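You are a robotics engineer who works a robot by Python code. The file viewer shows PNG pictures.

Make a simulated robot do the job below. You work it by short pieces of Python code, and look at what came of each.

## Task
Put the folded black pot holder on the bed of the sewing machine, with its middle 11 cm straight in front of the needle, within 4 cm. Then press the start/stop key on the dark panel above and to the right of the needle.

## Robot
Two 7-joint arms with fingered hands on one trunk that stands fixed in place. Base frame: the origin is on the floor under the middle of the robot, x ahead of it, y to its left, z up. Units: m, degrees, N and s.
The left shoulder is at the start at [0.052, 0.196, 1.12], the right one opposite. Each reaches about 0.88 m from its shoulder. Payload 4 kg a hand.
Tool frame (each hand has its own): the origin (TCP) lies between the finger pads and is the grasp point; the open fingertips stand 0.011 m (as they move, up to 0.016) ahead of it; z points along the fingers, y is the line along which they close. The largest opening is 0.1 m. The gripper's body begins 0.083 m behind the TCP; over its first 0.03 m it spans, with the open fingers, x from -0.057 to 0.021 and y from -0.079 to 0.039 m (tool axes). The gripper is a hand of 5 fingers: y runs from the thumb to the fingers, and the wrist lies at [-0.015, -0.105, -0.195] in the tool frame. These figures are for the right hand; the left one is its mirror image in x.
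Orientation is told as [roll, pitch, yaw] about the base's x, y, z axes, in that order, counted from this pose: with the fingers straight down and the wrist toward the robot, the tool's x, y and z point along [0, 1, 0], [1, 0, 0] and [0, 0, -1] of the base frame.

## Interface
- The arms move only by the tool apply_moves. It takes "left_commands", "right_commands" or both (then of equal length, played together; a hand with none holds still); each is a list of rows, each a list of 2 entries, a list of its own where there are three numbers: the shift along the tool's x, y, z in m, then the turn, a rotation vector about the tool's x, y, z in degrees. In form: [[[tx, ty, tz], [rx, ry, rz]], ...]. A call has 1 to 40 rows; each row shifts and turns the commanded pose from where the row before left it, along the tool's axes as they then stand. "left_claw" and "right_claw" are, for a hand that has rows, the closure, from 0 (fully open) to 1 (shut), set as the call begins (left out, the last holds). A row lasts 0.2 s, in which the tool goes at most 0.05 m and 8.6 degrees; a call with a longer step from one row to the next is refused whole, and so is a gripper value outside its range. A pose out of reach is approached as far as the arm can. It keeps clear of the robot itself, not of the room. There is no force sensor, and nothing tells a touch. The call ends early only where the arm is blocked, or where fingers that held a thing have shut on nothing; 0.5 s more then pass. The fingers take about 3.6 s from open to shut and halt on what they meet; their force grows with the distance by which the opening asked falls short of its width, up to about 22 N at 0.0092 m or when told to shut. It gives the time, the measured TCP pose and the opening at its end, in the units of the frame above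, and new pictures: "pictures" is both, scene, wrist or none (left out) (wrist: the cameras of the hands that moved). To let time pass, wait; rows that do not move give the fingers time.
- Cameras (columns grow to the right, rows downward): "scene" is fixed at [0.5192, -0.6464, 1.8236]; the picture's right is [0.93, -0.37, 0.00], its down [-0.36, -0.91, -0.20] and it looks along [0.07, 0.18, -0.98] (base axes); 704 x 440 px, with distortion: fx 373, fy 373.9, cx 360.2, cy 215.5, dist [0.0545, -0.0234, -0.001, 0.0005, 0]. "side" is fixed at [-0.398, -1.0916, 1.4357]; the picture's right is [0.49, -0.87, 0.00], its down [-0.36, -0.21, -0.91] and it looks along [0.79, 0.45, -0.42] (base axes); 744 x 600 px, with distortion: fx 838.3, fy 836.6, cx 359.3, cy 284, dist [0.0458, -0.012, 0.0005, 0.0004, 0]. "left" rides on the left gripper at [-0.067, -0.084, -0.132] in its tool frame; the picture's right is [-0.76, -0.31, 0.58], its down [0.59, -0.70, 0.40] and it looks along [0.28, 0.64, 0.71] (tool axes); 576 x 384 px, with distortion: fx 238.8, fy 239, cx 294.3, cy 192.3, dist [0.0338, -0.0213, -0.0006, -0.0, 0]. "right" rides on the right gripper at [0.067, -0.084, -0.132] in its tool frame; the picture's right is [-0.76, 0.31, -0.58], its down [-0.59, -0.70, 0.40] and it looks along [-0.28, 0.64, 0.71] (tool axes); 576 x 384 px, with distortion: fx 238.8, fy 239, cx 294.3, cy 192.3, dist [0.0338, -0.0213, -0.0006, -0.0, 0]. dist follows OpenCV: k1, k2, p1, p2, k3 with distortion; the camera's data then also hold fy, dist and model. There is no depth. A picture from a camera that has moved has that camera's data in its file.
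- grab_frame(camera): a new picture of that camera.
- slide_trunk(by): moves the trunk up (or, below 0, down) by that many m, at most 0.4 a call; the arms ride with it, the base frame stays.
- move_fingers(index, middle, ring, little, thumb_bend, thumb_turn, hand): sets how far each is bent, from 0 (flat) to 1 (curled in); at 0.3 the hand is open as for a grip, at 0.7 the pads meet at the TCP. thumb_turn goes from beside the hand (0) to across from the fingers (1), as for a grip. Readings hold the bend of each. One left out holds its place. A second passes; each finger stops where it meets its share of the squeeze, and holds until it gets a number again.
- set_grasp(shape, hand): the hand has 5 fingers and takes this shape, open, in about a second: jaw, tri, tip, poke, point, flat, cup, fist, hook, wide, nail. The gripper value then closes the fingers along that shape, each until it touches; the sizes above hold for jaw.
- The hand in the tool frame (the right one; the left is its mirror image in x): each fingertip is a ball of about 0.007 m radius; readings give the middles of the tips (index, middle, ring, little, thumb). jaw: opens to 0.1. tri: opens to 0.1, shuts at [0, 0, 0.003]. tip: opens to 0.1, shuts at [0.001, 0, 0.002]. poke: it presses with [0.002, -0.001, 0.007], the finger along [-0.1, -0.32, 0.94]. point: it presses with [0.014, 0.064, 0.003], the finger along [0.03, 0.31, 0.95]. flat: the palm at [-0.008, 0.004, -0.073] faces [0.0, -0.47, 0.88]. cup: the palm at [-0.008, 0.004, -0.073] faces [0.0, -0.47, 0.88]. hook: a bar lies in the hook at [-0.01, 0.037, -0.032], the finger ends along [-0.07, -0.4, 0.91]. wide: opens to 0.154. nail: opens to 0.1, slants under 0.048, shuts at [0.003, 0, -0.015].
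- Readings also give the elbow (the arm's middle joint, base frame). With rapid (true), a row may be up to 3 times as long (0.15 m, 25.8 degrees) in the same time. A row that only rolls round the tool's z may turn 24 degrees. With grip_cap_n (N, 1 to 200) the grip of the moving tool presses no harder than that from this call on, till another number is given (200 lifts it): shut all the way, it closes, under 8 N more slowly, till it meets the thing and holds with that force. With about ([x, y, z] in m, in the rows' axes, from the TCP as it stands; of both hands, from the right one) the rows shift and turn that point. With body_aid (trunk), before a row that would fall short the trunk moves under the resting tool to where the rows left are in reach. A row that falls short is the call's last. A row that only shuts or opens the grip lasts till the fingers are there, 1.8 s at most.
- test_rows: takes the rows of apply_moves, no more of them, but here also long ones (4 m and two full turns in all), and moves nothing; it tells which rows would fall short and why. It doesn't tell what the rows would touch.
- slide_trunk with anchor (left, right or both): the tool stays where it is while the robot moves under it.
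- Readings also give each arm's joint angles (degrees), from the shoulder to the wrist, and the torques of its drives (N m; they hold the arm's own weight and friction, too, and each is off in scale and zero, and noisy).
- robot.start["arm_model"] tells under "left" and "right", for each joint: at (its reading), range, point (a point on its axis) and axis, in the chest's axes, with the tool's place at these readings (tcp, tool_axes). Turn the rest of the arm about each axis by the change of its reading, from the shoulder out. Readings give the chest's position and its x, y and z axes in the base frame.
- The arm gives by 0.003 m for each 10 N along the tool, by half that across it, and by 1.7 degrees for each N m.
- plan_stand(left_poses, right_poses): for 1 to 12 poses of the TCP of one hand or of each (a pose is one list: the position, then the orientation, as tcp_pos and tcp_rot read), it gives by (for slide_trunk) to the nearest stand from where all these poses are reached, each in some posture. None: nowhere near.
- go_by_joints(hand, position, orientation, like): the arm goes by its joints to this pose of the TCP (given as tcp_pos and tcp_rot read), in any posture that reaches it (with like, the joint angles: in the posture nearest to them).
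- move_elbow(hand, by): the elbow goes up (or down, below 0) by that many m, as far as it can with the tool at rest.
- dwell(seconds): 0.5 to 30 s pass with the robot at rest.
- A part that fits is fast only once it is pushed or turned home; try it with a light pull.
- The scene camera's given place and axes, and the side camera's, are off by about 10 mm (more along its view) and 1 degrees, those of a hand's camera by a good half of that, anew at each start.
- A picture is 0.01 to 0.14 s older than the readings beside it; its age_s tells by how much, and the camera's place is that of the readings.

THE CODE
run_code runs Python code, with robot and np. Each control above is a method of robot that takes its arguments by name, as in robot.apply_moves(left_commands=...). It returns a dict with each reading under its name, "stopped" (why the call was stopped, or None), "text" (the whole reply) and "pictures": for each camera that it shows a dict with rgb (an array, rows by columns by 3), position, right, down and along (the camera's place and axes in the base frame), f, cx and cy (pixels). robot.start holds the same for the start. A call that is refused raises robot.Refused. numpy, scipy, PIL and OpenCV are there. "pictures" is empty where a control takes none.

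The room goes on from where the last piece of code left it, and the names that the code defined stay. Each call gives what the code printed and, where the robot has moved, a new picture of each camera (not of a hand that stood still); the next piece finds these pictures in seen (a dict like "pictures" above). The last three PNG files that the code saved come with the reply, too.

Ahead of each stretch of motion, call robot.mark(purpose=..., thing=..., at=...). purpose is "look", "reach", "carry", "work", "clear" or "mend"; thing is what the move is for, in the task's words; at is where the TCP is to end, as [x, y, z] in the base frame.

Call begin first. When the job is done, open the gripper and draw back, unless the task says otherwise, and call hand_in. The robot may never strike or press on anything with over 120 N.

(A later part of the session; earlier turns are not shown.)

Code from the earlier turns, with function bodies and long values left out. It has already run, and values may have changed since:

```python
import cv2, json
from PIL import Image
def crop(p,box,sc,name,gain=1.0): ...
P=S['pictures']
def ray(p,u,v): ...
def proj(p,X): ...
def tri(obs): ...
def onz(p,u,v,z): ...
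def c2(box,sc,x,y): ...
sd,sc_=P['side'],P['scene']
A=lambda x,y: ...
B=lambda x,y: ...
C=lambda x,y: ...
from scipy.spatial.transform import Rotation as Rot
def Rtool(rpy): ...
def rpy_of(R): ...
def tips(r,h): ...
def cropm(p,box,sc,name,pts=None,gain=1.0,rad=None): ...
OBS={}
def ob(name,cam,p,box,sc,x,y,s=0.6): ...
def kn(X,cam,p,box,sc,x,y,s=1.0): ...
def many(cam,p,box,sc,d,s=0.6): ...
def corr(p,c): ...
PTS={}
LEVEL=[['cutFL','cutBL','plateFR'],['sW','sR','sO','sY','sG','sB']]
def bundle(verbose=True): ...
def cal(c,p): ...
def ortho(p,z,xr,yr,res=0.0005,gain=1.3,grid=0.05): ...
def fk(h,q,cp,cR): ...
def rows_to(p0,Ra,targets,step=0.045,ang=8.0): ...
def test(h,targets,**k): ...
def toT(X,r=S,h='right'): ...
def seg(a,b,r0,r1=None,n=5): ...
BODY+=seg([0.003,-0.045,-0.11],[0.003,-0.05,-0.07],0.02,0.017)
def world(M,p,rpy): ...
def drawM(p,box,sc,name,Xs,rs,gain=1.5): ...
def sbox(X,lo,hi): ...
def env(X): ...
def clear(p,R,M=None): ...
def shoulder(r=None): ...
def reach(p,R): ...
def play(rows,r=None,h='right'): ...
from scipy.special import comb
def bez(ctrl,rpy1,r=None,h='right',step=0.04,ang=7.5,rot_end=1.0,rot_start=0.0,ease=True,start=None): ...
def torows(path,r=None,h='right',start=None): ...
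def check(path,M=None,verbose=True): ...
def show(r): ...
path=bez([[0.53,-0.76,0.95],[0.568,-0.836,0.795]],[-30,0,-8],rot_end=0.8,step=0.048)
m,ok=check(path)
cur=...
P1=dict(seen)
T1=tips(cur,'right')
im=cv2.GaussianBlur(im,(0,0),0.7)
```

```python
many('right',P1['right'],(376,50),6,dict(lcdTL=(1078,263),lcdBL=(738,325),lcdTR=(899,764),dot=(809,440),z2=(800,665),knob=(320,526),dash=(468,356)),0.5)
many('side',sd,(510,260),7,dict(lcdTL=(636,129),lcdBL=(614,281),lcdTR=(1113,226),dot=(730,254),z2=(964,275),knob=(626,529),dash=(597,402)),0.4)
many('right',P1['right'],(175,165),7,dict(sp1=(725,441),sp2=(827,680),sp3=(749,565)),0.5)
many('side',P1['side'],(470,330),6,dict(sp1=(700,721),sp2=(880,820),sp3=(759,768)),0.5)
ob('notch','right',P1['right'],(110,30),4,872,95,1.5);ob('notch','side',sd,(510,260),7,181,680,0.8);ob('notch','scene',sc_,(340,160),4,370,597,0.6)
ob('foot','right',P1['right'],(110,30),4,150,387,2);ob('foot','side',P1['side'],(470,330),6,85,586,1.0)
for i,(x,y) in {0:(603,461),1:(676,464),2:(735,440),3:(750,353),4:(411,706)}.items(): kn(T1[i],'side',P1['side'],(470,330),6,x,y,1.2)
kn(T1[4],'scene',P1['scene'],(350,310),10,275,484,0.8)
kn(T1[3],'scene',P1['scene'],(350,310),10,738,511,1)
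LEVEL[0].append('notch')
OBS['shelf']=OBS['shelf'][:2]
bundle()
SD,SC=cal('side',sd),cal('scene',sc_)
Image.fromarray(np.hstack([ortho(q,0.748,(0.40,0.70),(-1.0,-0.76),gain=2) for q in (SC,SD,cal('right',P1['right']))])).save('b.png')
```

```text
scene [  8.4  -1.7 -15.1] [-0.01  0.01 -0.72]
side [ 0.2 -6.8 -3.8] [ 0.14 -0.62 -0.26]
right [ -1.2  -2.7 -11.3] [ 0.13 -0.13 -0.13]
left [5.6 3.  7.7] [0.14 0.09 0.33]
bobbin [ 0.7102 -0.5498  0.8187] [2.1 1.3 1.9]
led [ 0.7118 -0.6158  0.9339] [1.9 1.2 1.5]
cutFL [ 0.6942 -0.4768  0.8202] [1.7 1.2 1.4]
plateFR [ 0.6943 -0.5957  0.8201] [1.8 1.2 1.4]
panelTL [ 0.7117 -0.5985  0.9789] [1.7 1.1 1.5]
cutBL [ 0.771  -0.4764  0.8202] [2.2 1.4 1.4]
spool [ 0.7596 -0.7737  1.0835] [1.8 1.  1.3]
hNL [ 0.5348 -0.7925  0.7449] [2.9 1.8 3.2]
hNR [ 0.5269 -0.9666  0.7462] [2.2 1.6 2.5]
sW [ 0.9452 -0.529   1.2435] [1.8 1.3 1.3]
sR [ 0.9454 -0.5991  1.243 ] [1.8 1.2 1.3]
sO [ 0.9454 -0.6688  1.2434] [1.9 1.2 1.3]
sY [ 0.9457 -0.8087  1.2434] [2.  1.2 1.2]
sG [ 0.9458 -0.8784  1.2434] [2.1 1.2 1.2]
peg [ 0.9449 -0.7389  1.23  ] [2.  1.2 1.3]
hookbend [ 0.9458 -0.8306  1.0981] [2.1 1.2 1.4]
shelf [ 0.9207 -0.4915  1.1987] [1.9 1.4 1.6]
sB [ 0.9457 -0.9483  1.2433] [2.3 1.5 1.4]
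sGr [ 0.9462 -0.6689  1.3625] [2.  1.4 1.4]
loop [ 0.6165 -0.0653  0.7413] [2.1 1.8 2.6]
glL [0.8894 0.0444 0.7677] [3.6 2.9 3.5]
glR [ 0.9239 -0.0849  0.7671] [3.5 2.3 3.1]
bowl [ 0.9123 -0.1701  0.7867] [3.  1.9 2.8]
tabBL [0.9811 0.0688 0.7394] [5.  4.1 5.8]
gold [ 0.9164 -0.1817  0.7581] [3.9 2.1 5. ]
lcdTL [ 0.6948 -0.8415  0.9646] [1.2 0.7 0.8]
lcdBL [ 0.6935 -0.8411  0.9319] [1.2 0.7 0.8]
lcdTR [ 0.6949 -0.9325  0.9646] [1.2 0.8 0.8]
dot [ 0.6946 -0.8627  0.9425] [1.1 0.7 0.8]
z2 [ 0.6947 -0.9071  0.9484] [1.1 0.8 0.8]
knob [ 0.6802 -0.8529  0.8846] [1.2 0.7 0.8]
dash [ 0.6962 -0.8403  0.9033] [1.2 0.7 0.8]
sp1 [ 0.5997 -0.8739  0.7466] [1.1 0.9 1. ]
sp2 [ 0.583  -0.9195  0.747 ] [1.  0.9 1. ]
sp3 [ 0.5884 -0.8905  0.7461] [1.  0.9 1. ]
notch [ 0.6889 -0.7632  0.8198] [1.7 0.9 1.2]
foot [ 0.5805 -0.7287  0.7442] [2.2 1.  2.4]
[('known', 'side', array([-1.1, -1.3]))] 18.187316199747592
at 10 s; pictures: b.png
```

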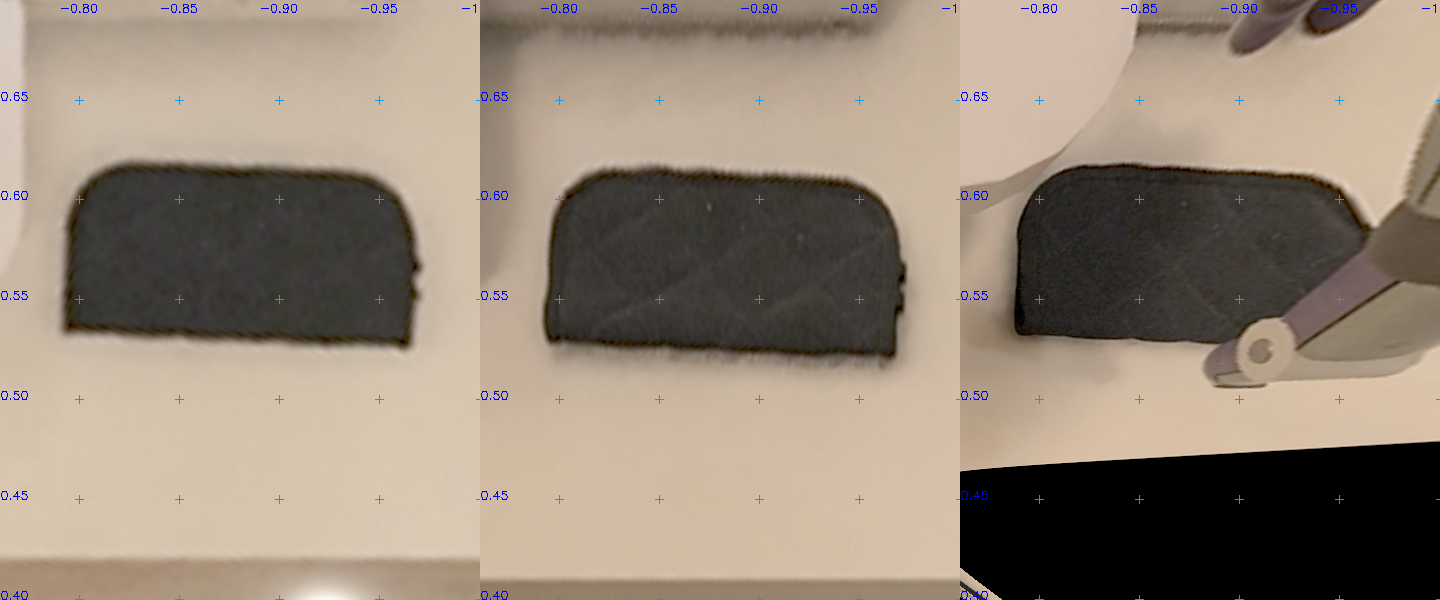

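```python
ZT,ZB=0.740,0.820
CMD=(np.array([0.568,-0.836,0.795]),Rtool([-30,0,-8]))
path=bez([[0.576,-0.850,0.775],[0.576,-0.853,0.7515]],[-30,0,-8],step=0.015)
m,ok=check(path)
if ok and m>0.004:
    robot.mark(purpose='reach',thing='folded black pot holder',at=[0.576,-0.853,0.7515])
    cur=robot.apply_moves(right_commands=torows(path),pictures='both');show(cur)
    print(tips(cur,'right').round(4), cur['pictures'].keys())
def look(sbox_=(470,330,680,520),rbox=(110,60,430,384),g=2.4):
    global LP
    LP={c:robot.grab_frame(camera=c)['pictures'][c] for c in('side','right','scene')}
    cropm(LP['side'],sbox_,5,'a.png',None,g)
    cropm(LP['right'],rbox,3,'c.png',None,g)
look()
```

```text
[ 0.57  -0.842  0.788] [-30.  -0.  -8.] 0.6547 {'table': 0.045, 'bed': 0.032, 'mach': 0.04}
[ 0.574 -0.847  0.775] [-30.  -0.  -8.] 0.6582 {'table': 0.032, 'bed': 0.029, 'mach': 0.038}
[ 0.576 -0.851  0.761] [-30.  -0.  -8.] 0.6598 {'table': 0.018, 'bed': 0.026, 'mach': 0.038}
[ 0.576 -0.853  0.752] [-30.   0.  -8.] 0.6596 {'table': 0.008, 'bed': 0.023, 'mach': 0.039}
every row is in reach
right fingertips at the last pose, as now bent (base frame): [[0.631, -0.854, 0.748], [0.631, -0.871, 0.753], [0.629, -0.884, 0.765], [0.625, -0.885, 0.79], [0.518, -0.845, 0.748]]
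None
clock: 10.8
left_tcp_pos: [0.5728, -0.0904, 1.069]
left_tcp_rot: [-0.1, 0.1, -0.1]
left_elbow: [0.3987, 0.1493, 1.0511]
right_tcp_pos: [0.5762, -0.8511, 0.7509]
right_tcp_rot: [-30.1, 0.0, -7.8]
right_gripper_width: 0.0997
right_shape: jaw
right_bend: [0.3, 0.3, 0.3, 0.3, 0.3, 0.98]
right_fingertips: [[0.0063, 0.0553, -0.0004], [-0.0109, 0.0575, 0.0045], [-0.0281, 0.0564, -0.0002], [-0.0428, 0.0527, -0.0213], [0.0004, -0.0588, 0.0035]]
right_joint angles: [-24.8, 114.9, 29.4, 24.4, 124.9, -48.3, -52.7]
right_joint torques: [11.25, 11.52, 3.35, -3.08, 0.22, 0.82, 0.16]
right_elbow: [0.2936, -0.5, 0.8897]
right joints allow a turn about the tool's z of: [10.0, 0.0]
trunk travel left (down, up): [-0.019, 0.728]
chest position: [0.1355, 0.0002, 0.8207]
chest axes: [[0.894, 0.0, -0.4482], [0.0, 1.0, 0.0001], [0.4482, -0.0001, 0.894]]
[[ 0.6318 -0.853   0.7481]
 [ 0.6316 -0.8705  0.7525]
 [ 0.6288 -0.8827  0.7652]
 [ 0.6248 -0.8844  0.7908]
 [ 0.5178 -0.8445  0.7477]] dict_keys(['scene', 'right'])
at 11 s; pictures: scene, right, side, a.png, c.png
```

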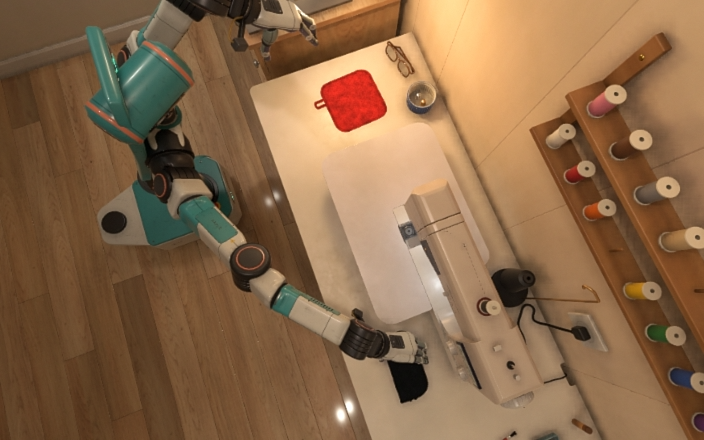

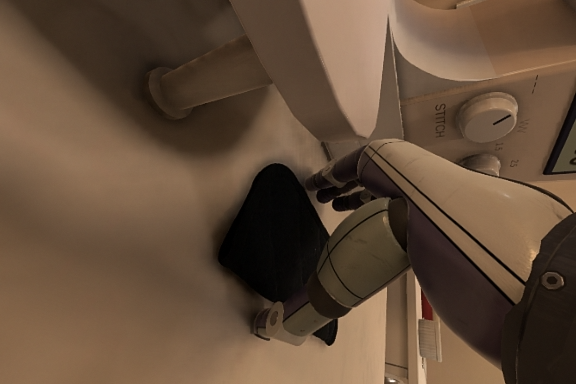

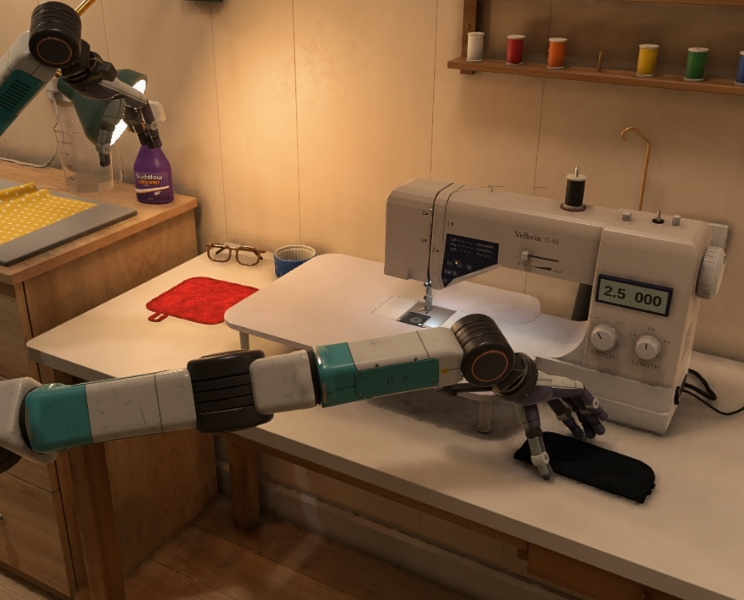

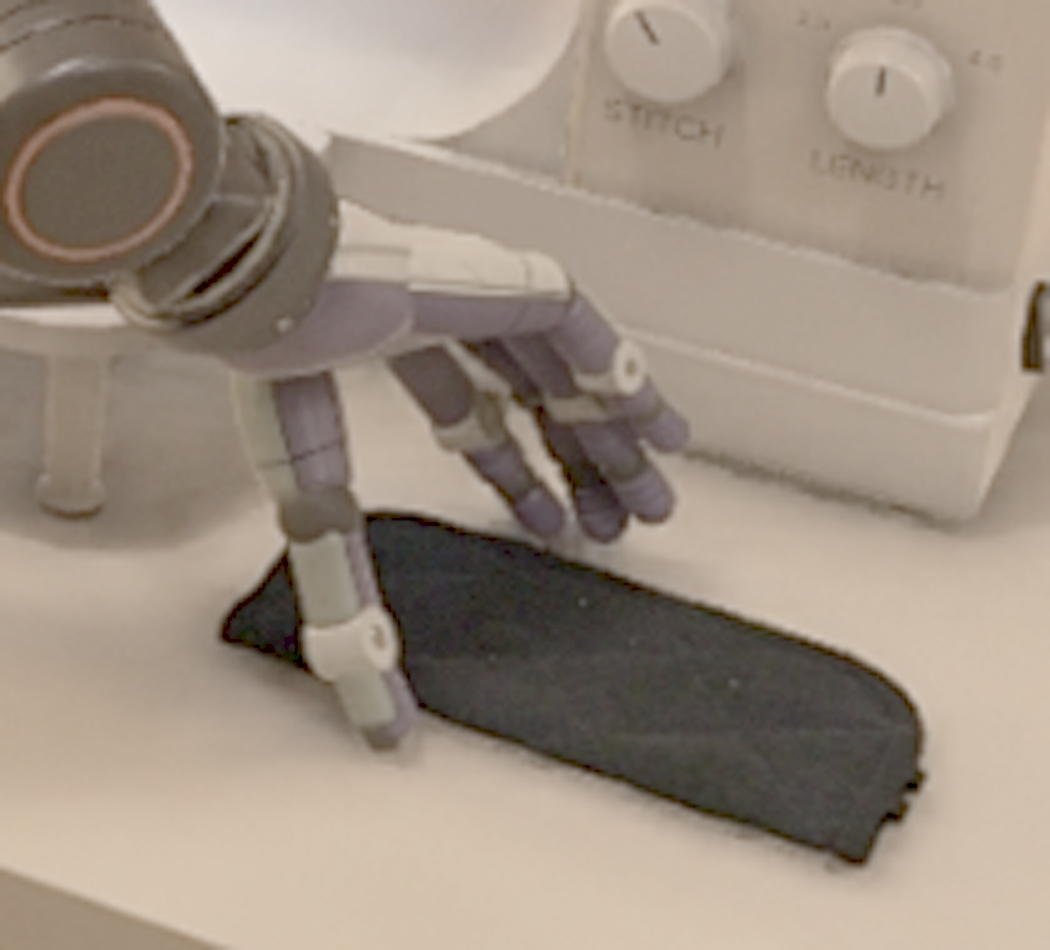

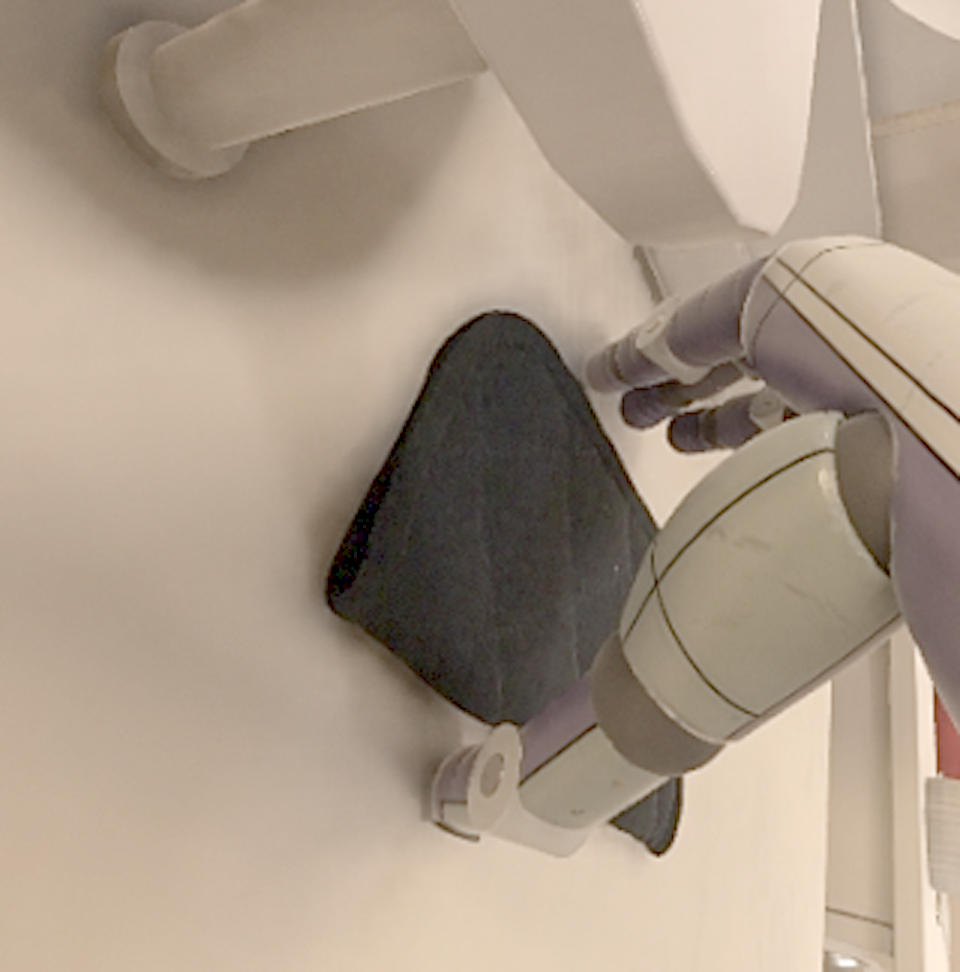

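```python
robot.mark(purpose='reach',thing='folded black pot holder',at=[0.576,-0.853,0.7525])
Rg=Rtool([-30,0,-8])
def shift(d,R=None,n=1):
    R=Rtool(cur['right_tcp_rot']) if R is None else R
    return [[list(map(float,R.T@np.array(d)/n)),[0,0,0]] for i in range(n)]
Z=[[0,0,0],[0,0,0]]
cur=robot.apply_moves(right_commands=shift([0,0,0.0015],n=5),right_claw=0.33);show(cur)
print(tips(cur,'right').round(4));look()
```

```text
None
clock: 13.3
left_tcp_pos: [0.5725, -0.0904, 1.0692]
left_tcp_rot: [-0.1, 0.0, -0.1]
left_elbow: [0.3987, 0.1493, 1.0511]
right_tcp_pos: [0.577, -0.8513, 0.753]
right_tcp_rot: [-29.9, -0.4, -8.0]
right_gripper_width: 0.0521
right_shape: jaw
right_bend: [0.49, 0.5, 0.53, 0.53, 0.48, 1.0]
right_fingertips: [[0.0051, 0.0336, 0.0042], [-0.0112, 0.0326, 0.0037], [-0.0266, 0.0275, 0.001], [-0.0424, 0.0308, -0.0118], [0.0005, -0.0336, 0.0025]]
right_joint angles: [-25.0, 115.1, 29.8, 23.7, 125.3, -48.6, -53.1]
right_joint torques: [9.61, 11.86, 2.84, -3.25, 0.12, 0.52, 0.05]
right_elbow: [0.2958, -0.5026, 0.8906]
right joints allow a turn about the tool's z of: [0.0, 0.0]
trunk travel left (down, up): [-0.019, 0.728]
chest position: [0.1353, 0.0003, 0.8208]
chest axes: [[0.8941, 0.0, -0.4479], [0.0, 1.0, 0.0], [0.4479, 0.0, 0.8941]]
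[[ 0.6106 -0.8537  0.7471]
 [ 0.6077 -0.8673  0.7556]
 [ 0.6009 -0.8784  0.7656]
 [ 0.603  -0.8861  0.7846]
 [ 0.5436 -0.8474  0.7503]]
at 13 s; pictures: scene, right, side, a.png, c.png
```

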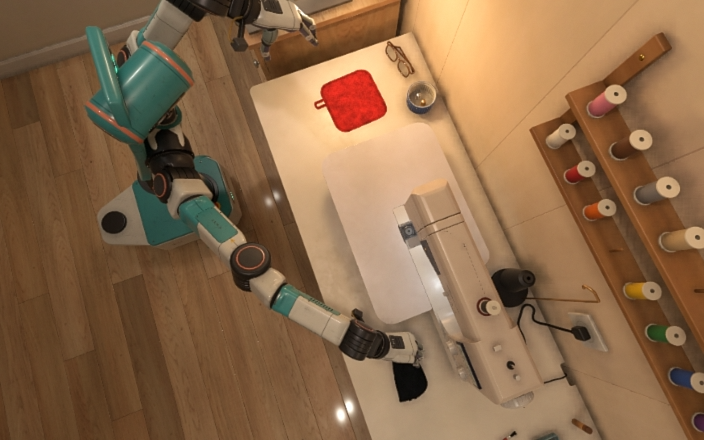

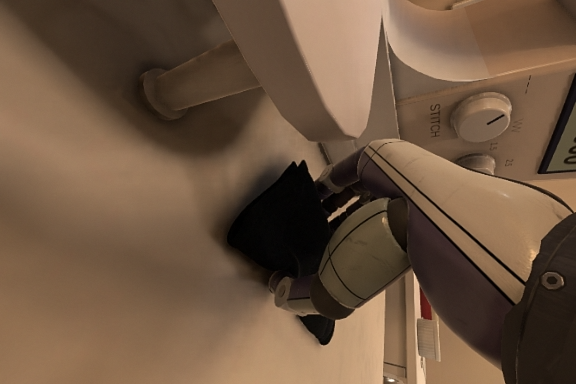

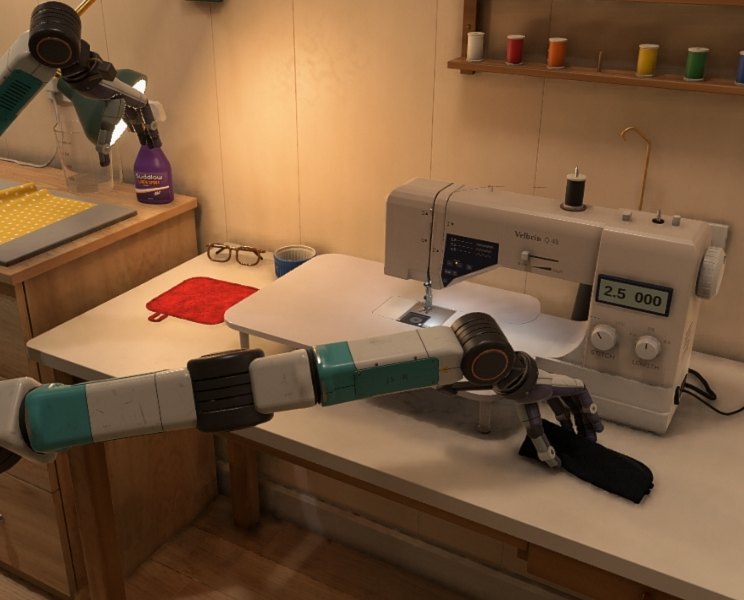

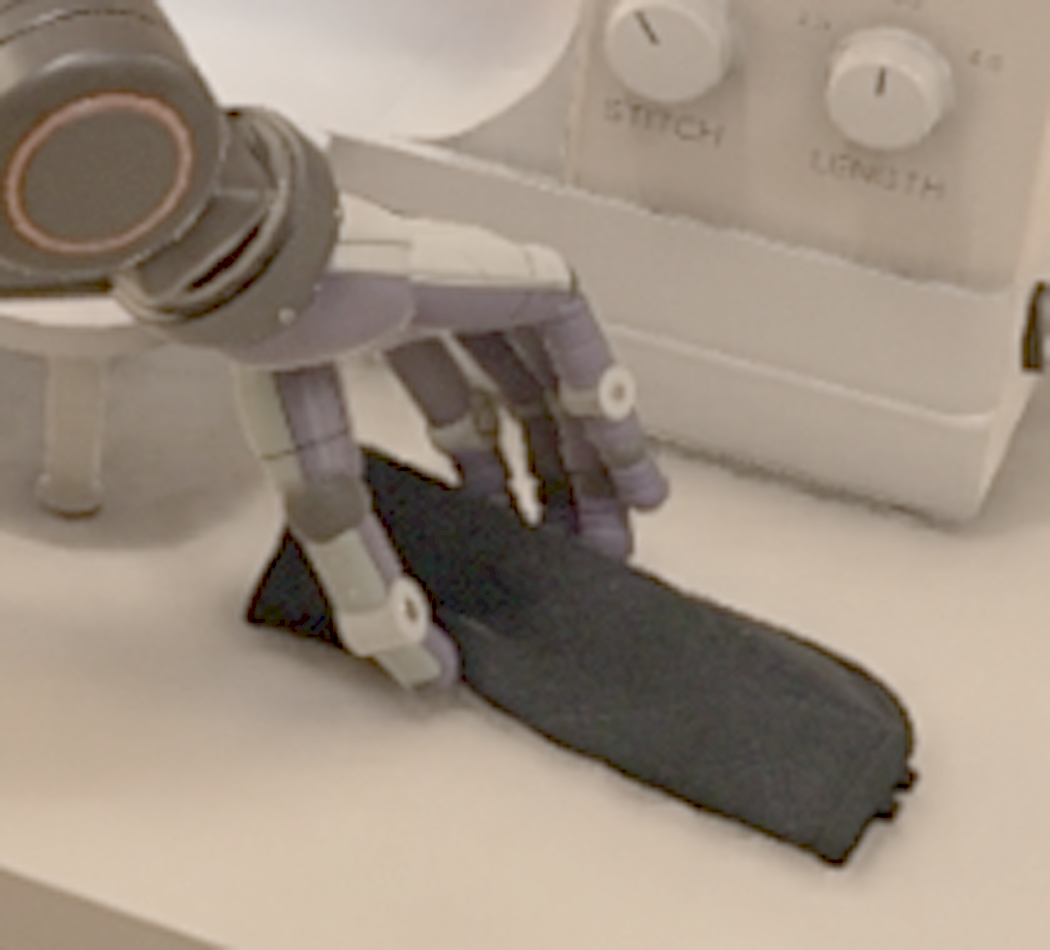

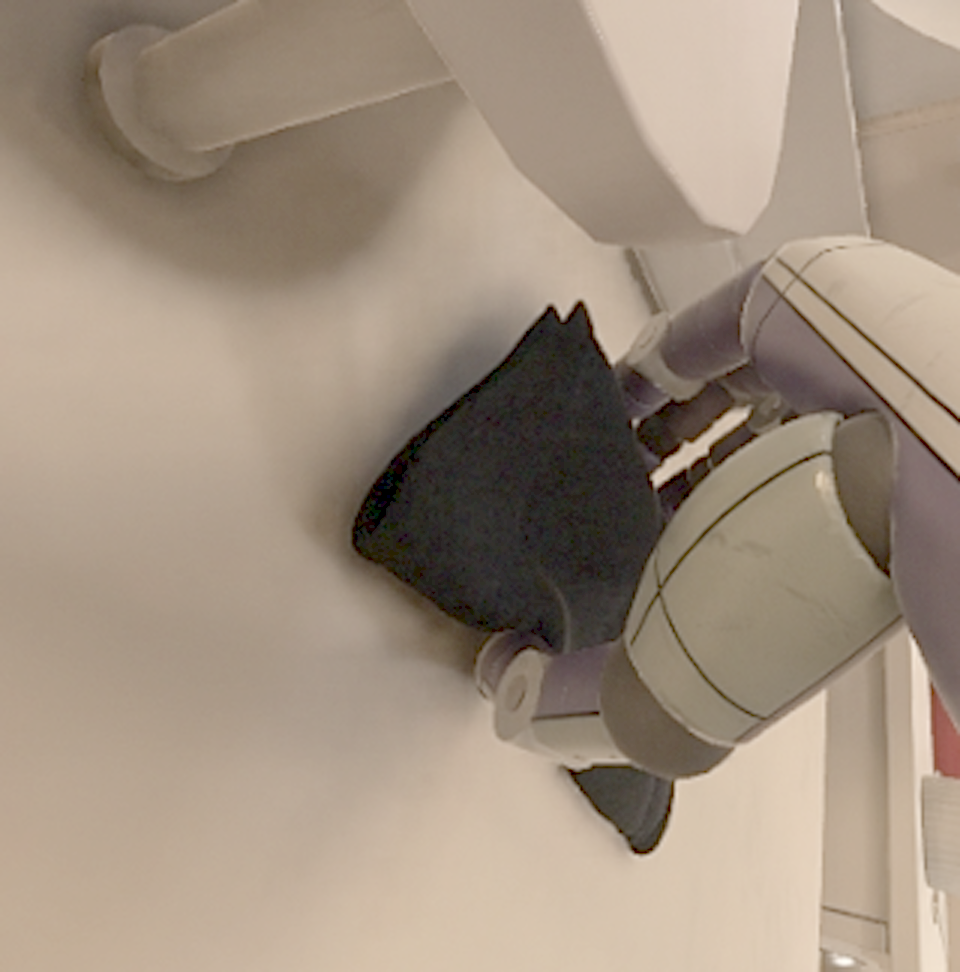

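```python
def dark(p,box,sc,name,k=10,blur=0.7,rot=False):
    x0,y0,x1,y1=box
    im=cv2.GaussianBlur(p['rgb'][y0:y1,x0:x1].astype(float),(0,0),blur)
    im=255*(1-np.exp(-im*k/255))*0.8+im*0.2
    im=cv2.resize(np.clip(im,0,255).astype(np.uint8),None,fx=sc,fy=sc,interpolation=cv2.INTER_CUBIC)
    if rot: im=np.rot90(im)
    Image.fromarray(im).save(name)
dark(LP['side'],(505,390,665,515),8,'a.png')
dark(LP['scene'],(365,320,445,410),10,'b.png',blur=0.4)
dark(LP['right'],(210,140,390,360),5,'c.png',14)
RC=cal('right',LP['right'])
print('NL',tri([(SD,*c2((470,330),5,248,620)),(RC,*c2((110,60),3,357,548))]))
```

```text
NL (array([ 0.5451, -0.7967,  0.7457]), [0.0003, 0.0003])
at 13 s; pictures: a.png, b.png, c.png
```

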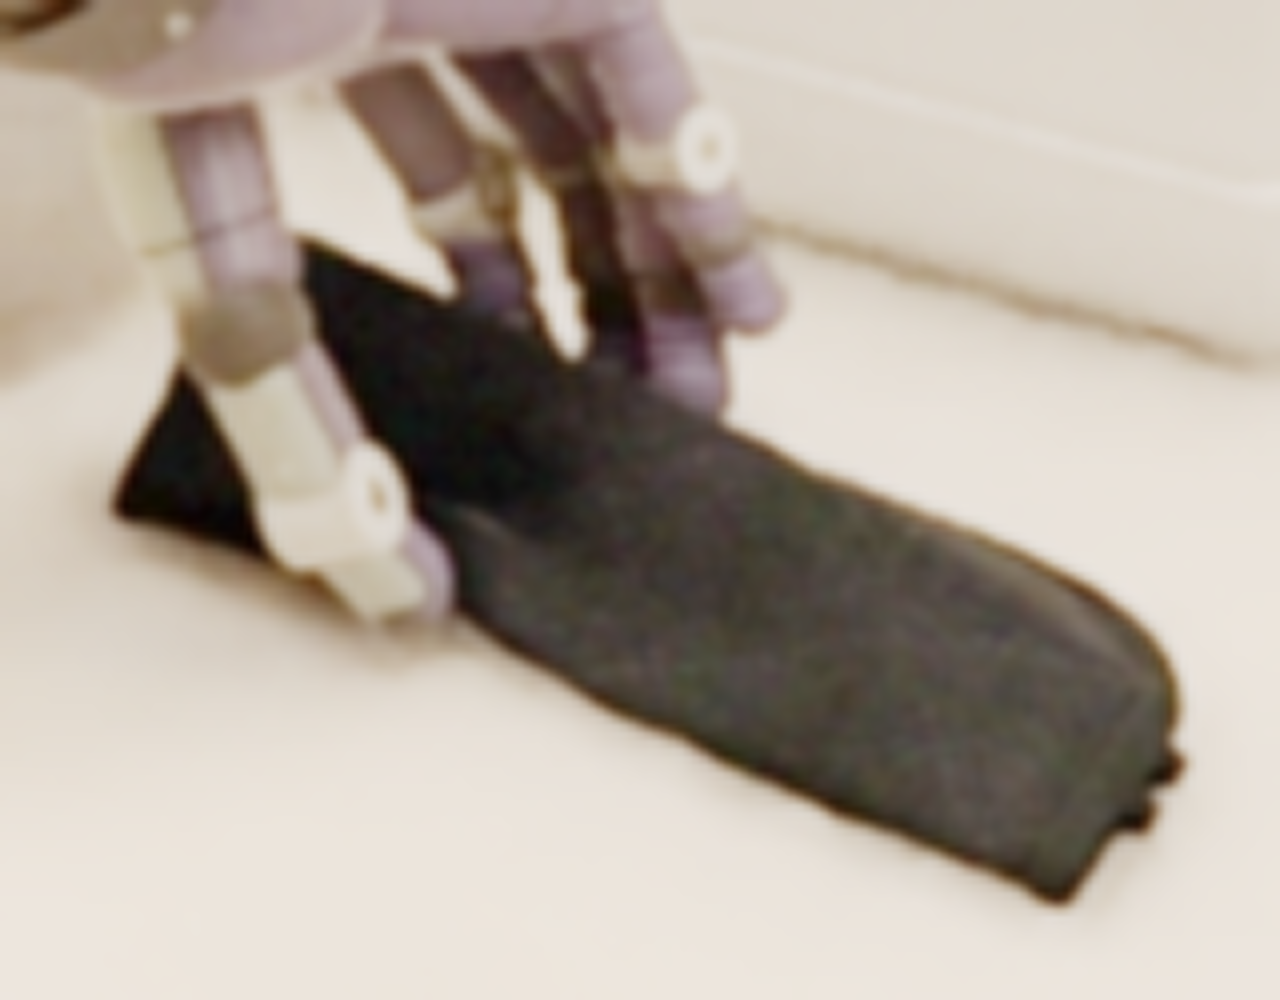

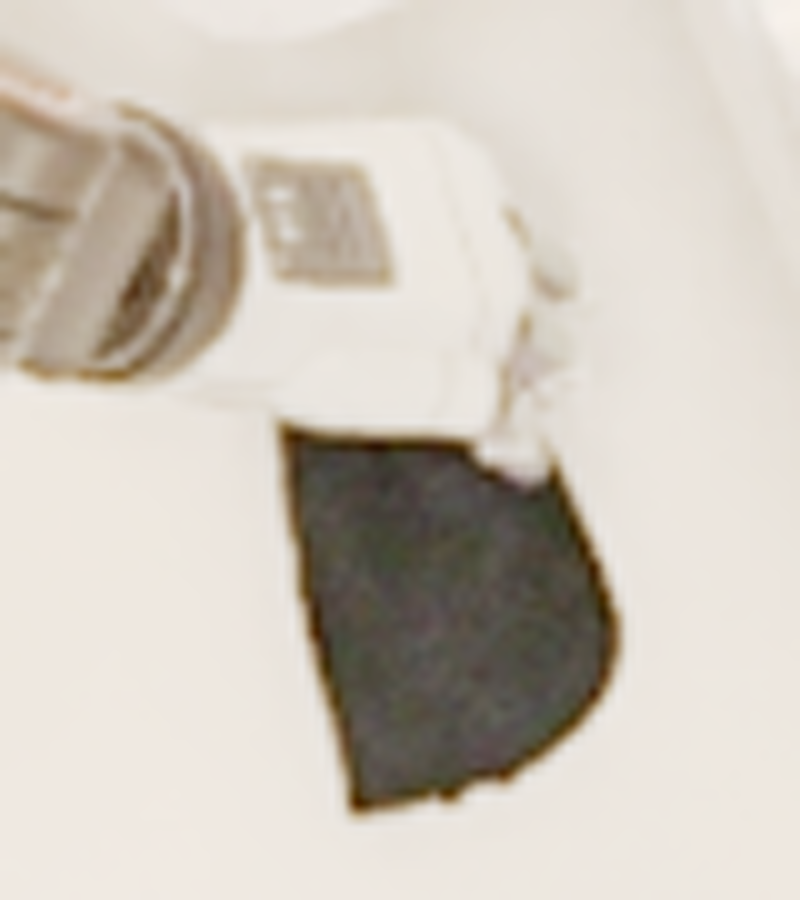

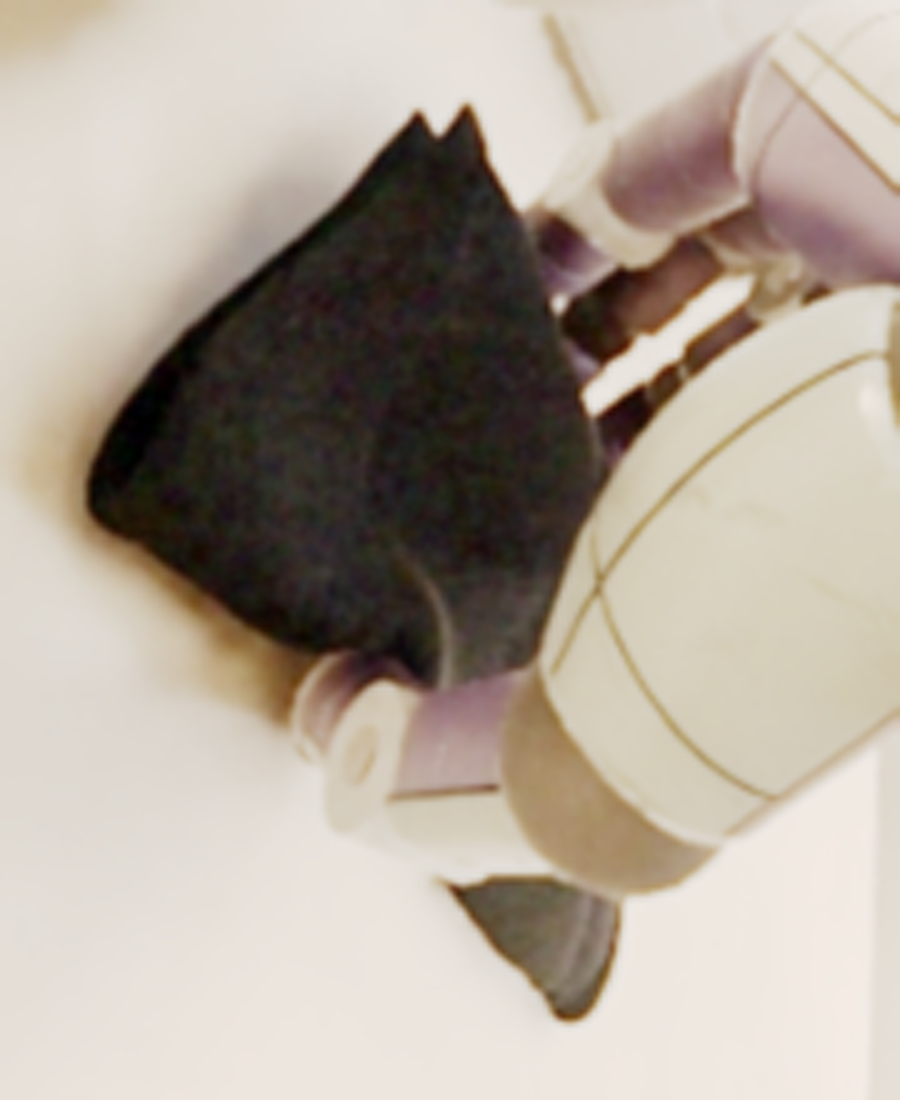

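```python
cur=robot.apply_moves(right_commands=shift([0,0,0.001],n=8),right_claw=1.0,grip_cap_n=12);show(cur)
print(tips(cur,'right').round(4))
def look2(sb=(485,350,685,515),cb=(355,310,455,410),rb=(190,110,410,370),ss=6,cs=9,rs=4):
    global LP
    LP={c:robot.grab_frame(camera=c)['pictures'][c] for c in('side','right','scene')}
    dark(LP['side'],sb,ss,'a.png',6);dark(LP['scene'],cb,cs,'b.png',5,blur=0.4);dark(LP['right'],rb,rs,'c.png',10)
look2()
```

```text
None
clock: 15.6
left_tcp_pos: [0.5725, -0.0904, 1.0692]
left_tcp_rot: [-0.1, 0.1, -0.1]
left_elbow: [0.3987, 0.1493, 1.0511]
right_tcp_pos: [0.5769, -0.852, 0.754]
right_tcp_rot: [-30.0, 0.0, -8.0]
right_gripper_width: 0.0122
right_shape: jaw
right_bend: [0.64, 0.66, 0.69, 0.69, 0.65, 1.0]
right_fingertips: [[0.0044, 0.0145, 0.0045], [-0.0115, 0.0123, 0.004], [-0.0267, 0.0088, -0.0006], [-0.0433, 0.01, -0.0117], [0.0018, -0.0082, -0.0003]]
right_joint angles: [-25.7, 115.4, 30.1, 23.0, 125.6, -48.8, -53.3]
right_joint torques: [10.16, 10.83, 3.09, -3.17, 0.16, 0.5, 0.01]
right_elbow: [0.2975, -0.4993, 0.8907]
right joints allow a turn about the tool's z of: [0.0, 0.0]
trunk travel left (down, up): [-0.019, 0.728]
chest position: [0.1353, 0.0003, 0.8208]
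chest axes: [[0.8941, 0.0, -0.4479], [0.0, 1.0, 0.0], [0.4479, 0.0, 0.8941]]
[[ 0.5915 -0.8525  0.7479]
 [ 0.5874 -0.8656  0.7563]
 [ 0.5824 -0.8758  0.7679]
 [ 0.5824 -0.8847  0.7858]
 [ 0.569  -0.8492  0.7534]]
at 16 s; pictures: scene, right, side, a.png, b.png, c.png
```

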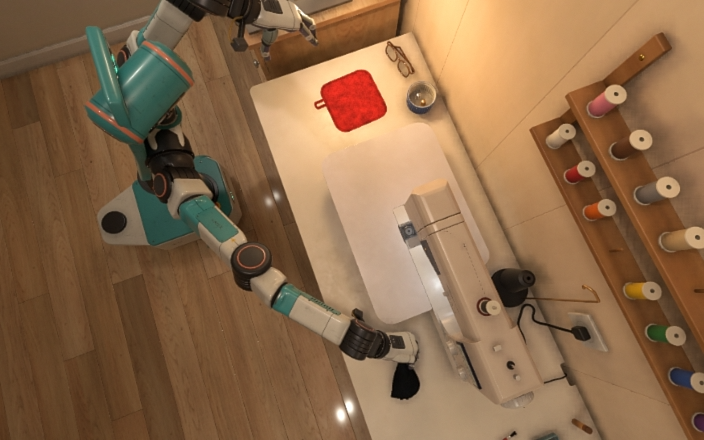

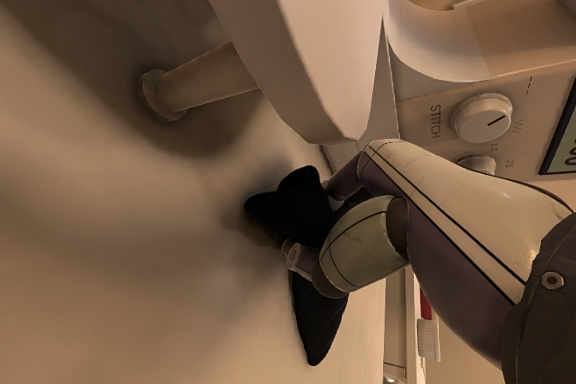

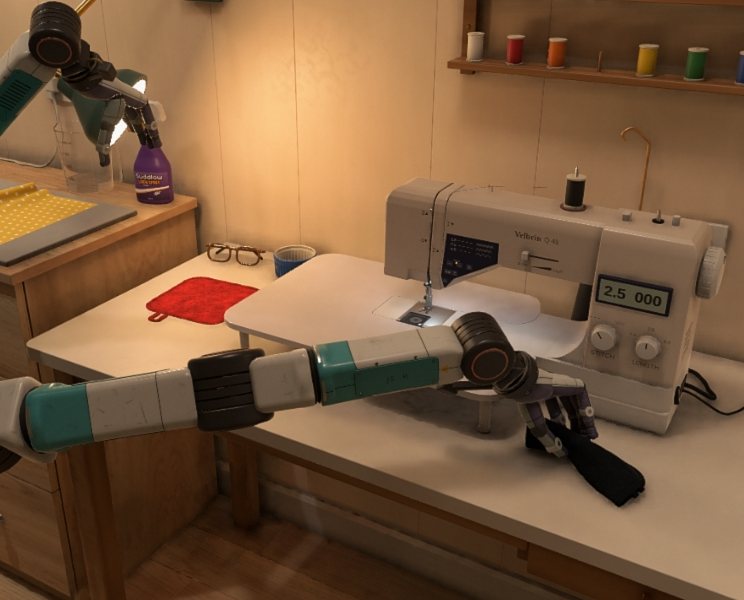

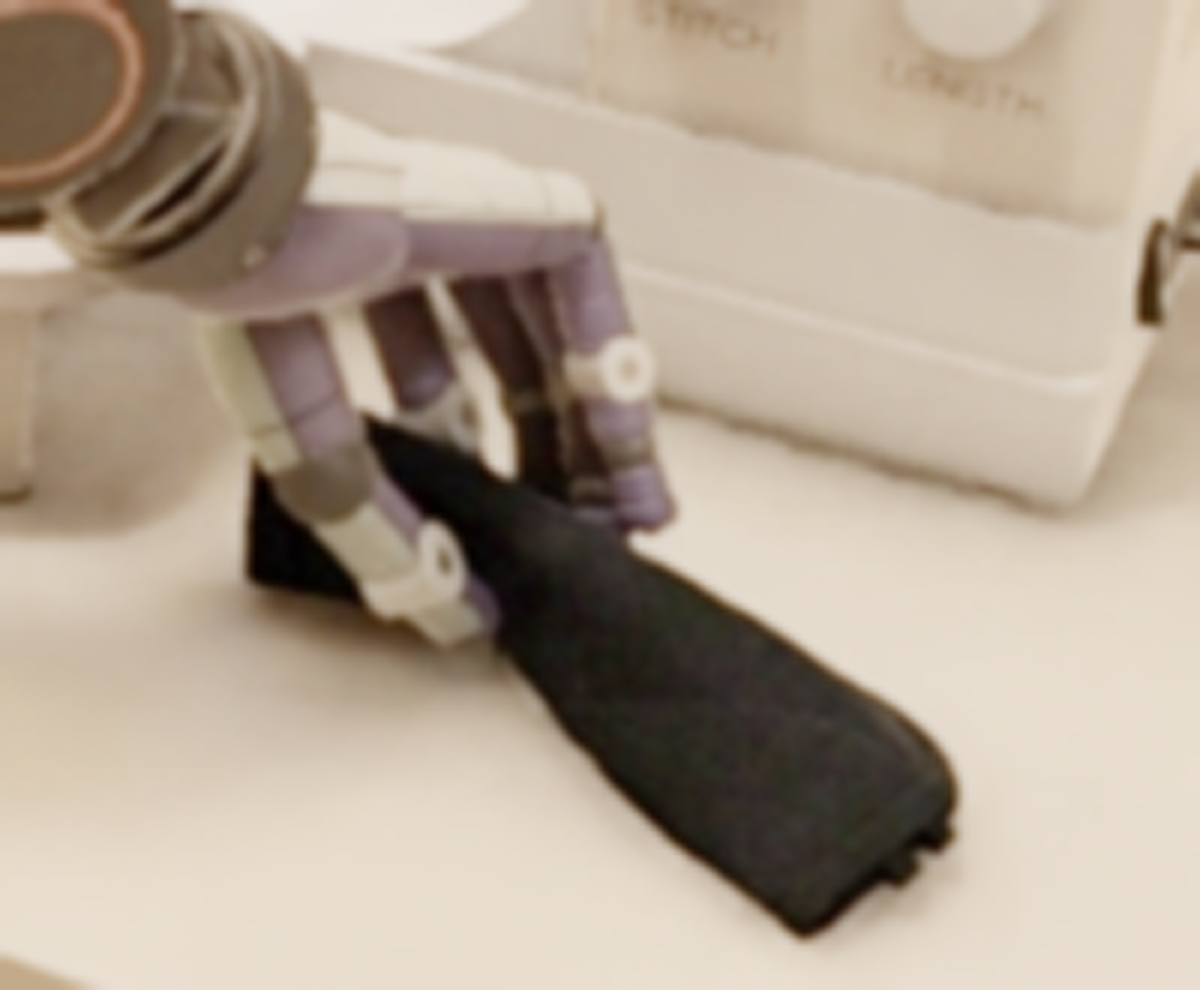

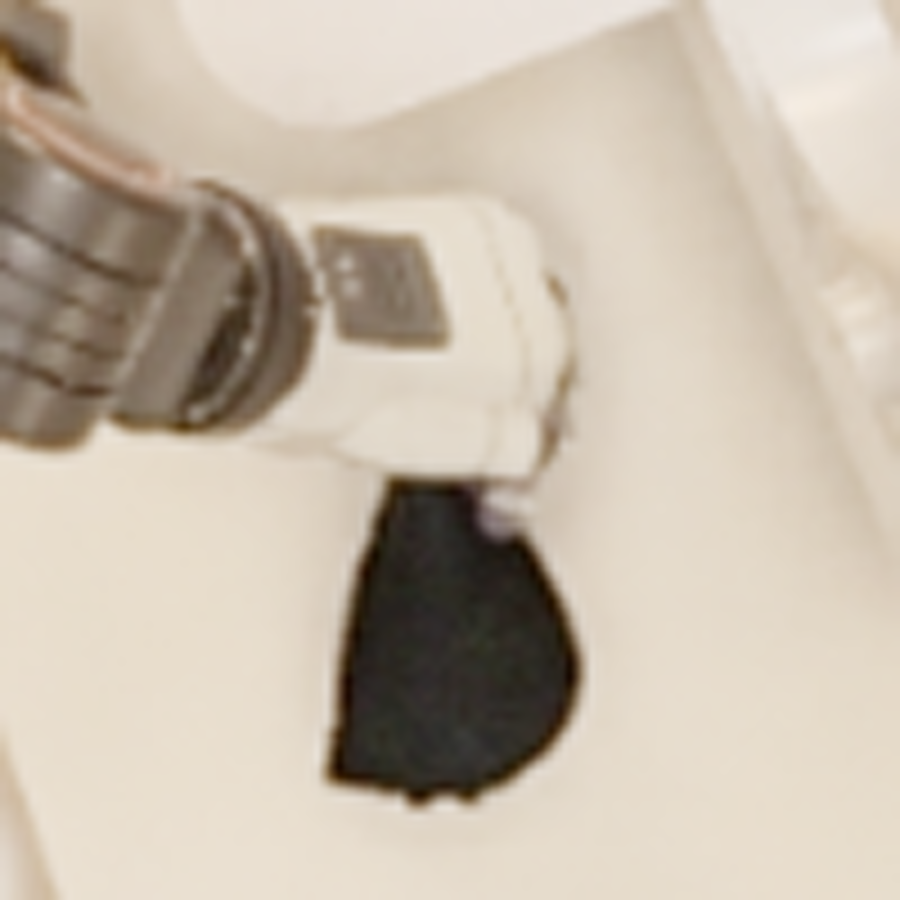

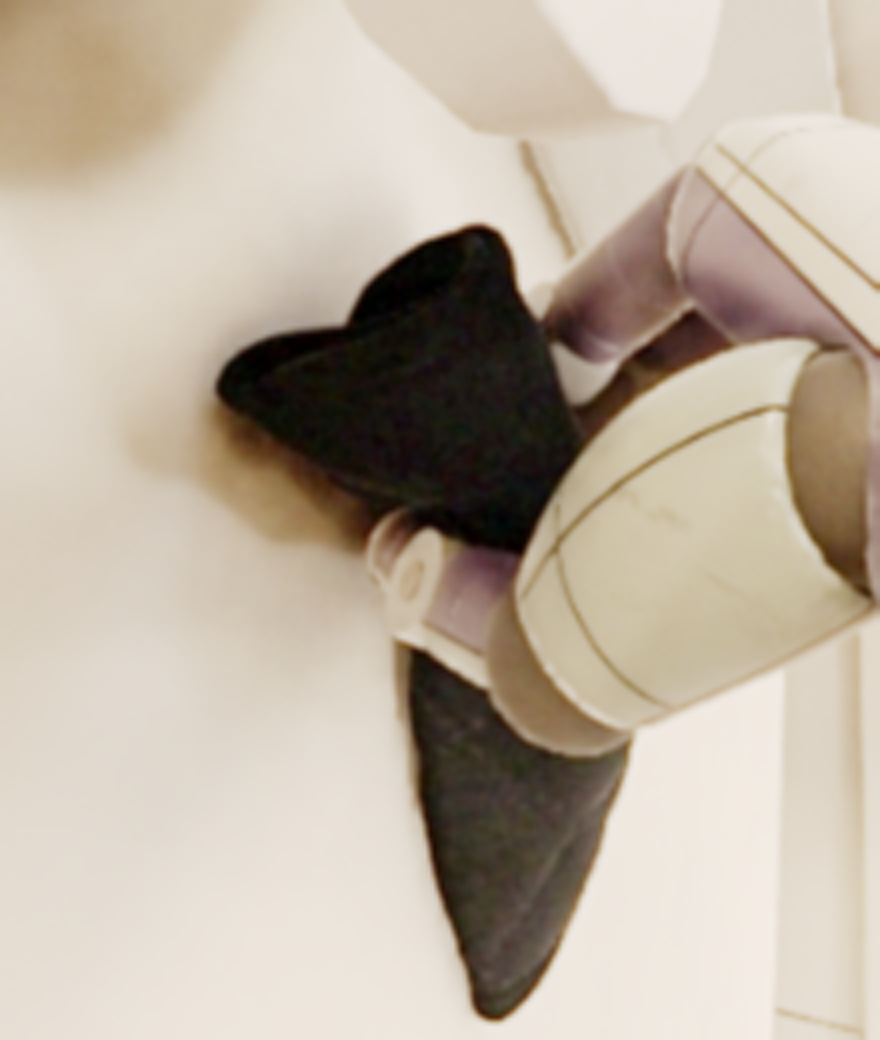

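```python
FINGC=seg([0.002,-0.045,-0.06],[0,-0.02,-0.012],0.012,0.011)
for x,zz in ((0.008,0),(-0.011,0.004),(-0.03,0),(-0.046,-0.012)):
    FINGC+=seg([x*1.1,0.025,-0.075],[x,0.034,-0.03+zz],0.012,0.011)+seg([x,0.034,-0.03+zz],[x,0.018,-0.005+zz],0.011,0.008,3)
HC=np.array(BODY+FINGC)
path=bez([[0.553,-0.842,0.82],[0.558,-0.795,0.895]],[-30,0,-8],step=0.022)
m,ok=check(path,HC)
if ok:
    robot.mark(purpose='carry',thing='folded black pot holder',at=[0.634,-0.52,0.835])
    cur=robot.apply_moves(right_commands=torows(path));show(cur)
    look2(sb=(440,260,660,460),ss=5,cb=(345,290,455,410),cs=8,rb=(170,110,410,384))
```

```text
[ 0.573 -0.85   0.765] [-30.   0.  -8.] 0.6585 {'table': 0.017, 'bed': 0.026, 'mach': 0.055}
[ 0.569 -0.847  0.779] [-30.   0.  -8.] 0.6566 {'table': 0.032, 'bed': 0.032, 'mach': 0.058}
[ 0.565 -0.842  0.797] [-30.   0.  -8.] 0.6543 {'table': 0.049, 'bed': 0.039, 'mach': 0.063}
[ 0.561 -0.835  0.817] [-30.   0.  -8.] 0.652 {'table': 0.069, 'bed': 0.046, 'mach': 0.066}
[ 0.559 -0.827  0.836] [-30.   0.  -8.] 0.6498 {'table': 0.089, 'bed': 0.05, 'mach': 0.069}
[ 0.557 -0.818  0.855] [-30.   0.  -8.] 0.648 {'table': 0.107, 'bed': 0.053, 'mach': 0.07}
[ 0.557 -0.809  0.872] [-30.   0.  -8.] 0.6465 {'table': 0.124, 'bed': 0.058, 'mach': 0.071}
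[ 0.557 -0.801  0.885] [-30.   0.  -8.] 0.6456 {'table': 0.138, 'bed': 0.065, 'mach': 0.071}
[ 0.558 -0.795  0.895] [-30.   0.  -8.] 0.645 {'table': 0.147, 'bed': 0.071, 'mach': 0.072}
every row is in reach
right fingertips at the last pose, as now bent (base frame): [[0.571, -0.794, 0.889], [0.567, -0.808, 0.897], [0.562, -0.819, 0.908], [0.563, -0.828, 0.926], [0.549, -0.792, 0.894]]
None
clock: 18.2
left_tcp_pos: [0.5726, -0.0906, 1.0691]
left_tcp_rot: [-0.1, 0.1, -0.1]
left_elbow: [0.3957, 0.1503, 1.052]
right_tcp_pos: [0.5567, -0.7952, 0.8954]
right_tcp_rot: [-29.9, -0.1, -8.0]
right_gripper_width: 0.0065
right_shape: jaw
right_bend: [0.66, 0.67, 0.71, 0.71, 0.68, 1.0]
right_fingertips: [[0.0066, 0.0121, 0.0031], [-0.0112, 0.0102, 0.0043], [-0.027, 0.0043, 0.0008], [-0.0436, 0.007, -0.0119], [0.0032, -0.0102, 0.002]]
right_joint angles: [4.2, 120.4, 16.3, 37.4, 112.1, -60.4, -40.8]
right_joint torques: [8.93, 17.12, 4.8, -2.84, 0.19, 0.76, 0.02]
right_elbow: [0.2462, -0.4884, 0.9693]
right joints allow a turn about the tool's z of: [120.0, -10.0]
trunk travel left (down, up): [-0.019, 0.728]
chest position: [0.1342, -0.0009, 0.8207]
chest axes: [[0.8946, 0.0001, -0.4468], [0.0, 1.0, 0.0002], [0.4468, -0.0002, 0.8946]]
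at 18 s; pictures: scene, right, side, a.png, b.png, c.png
```

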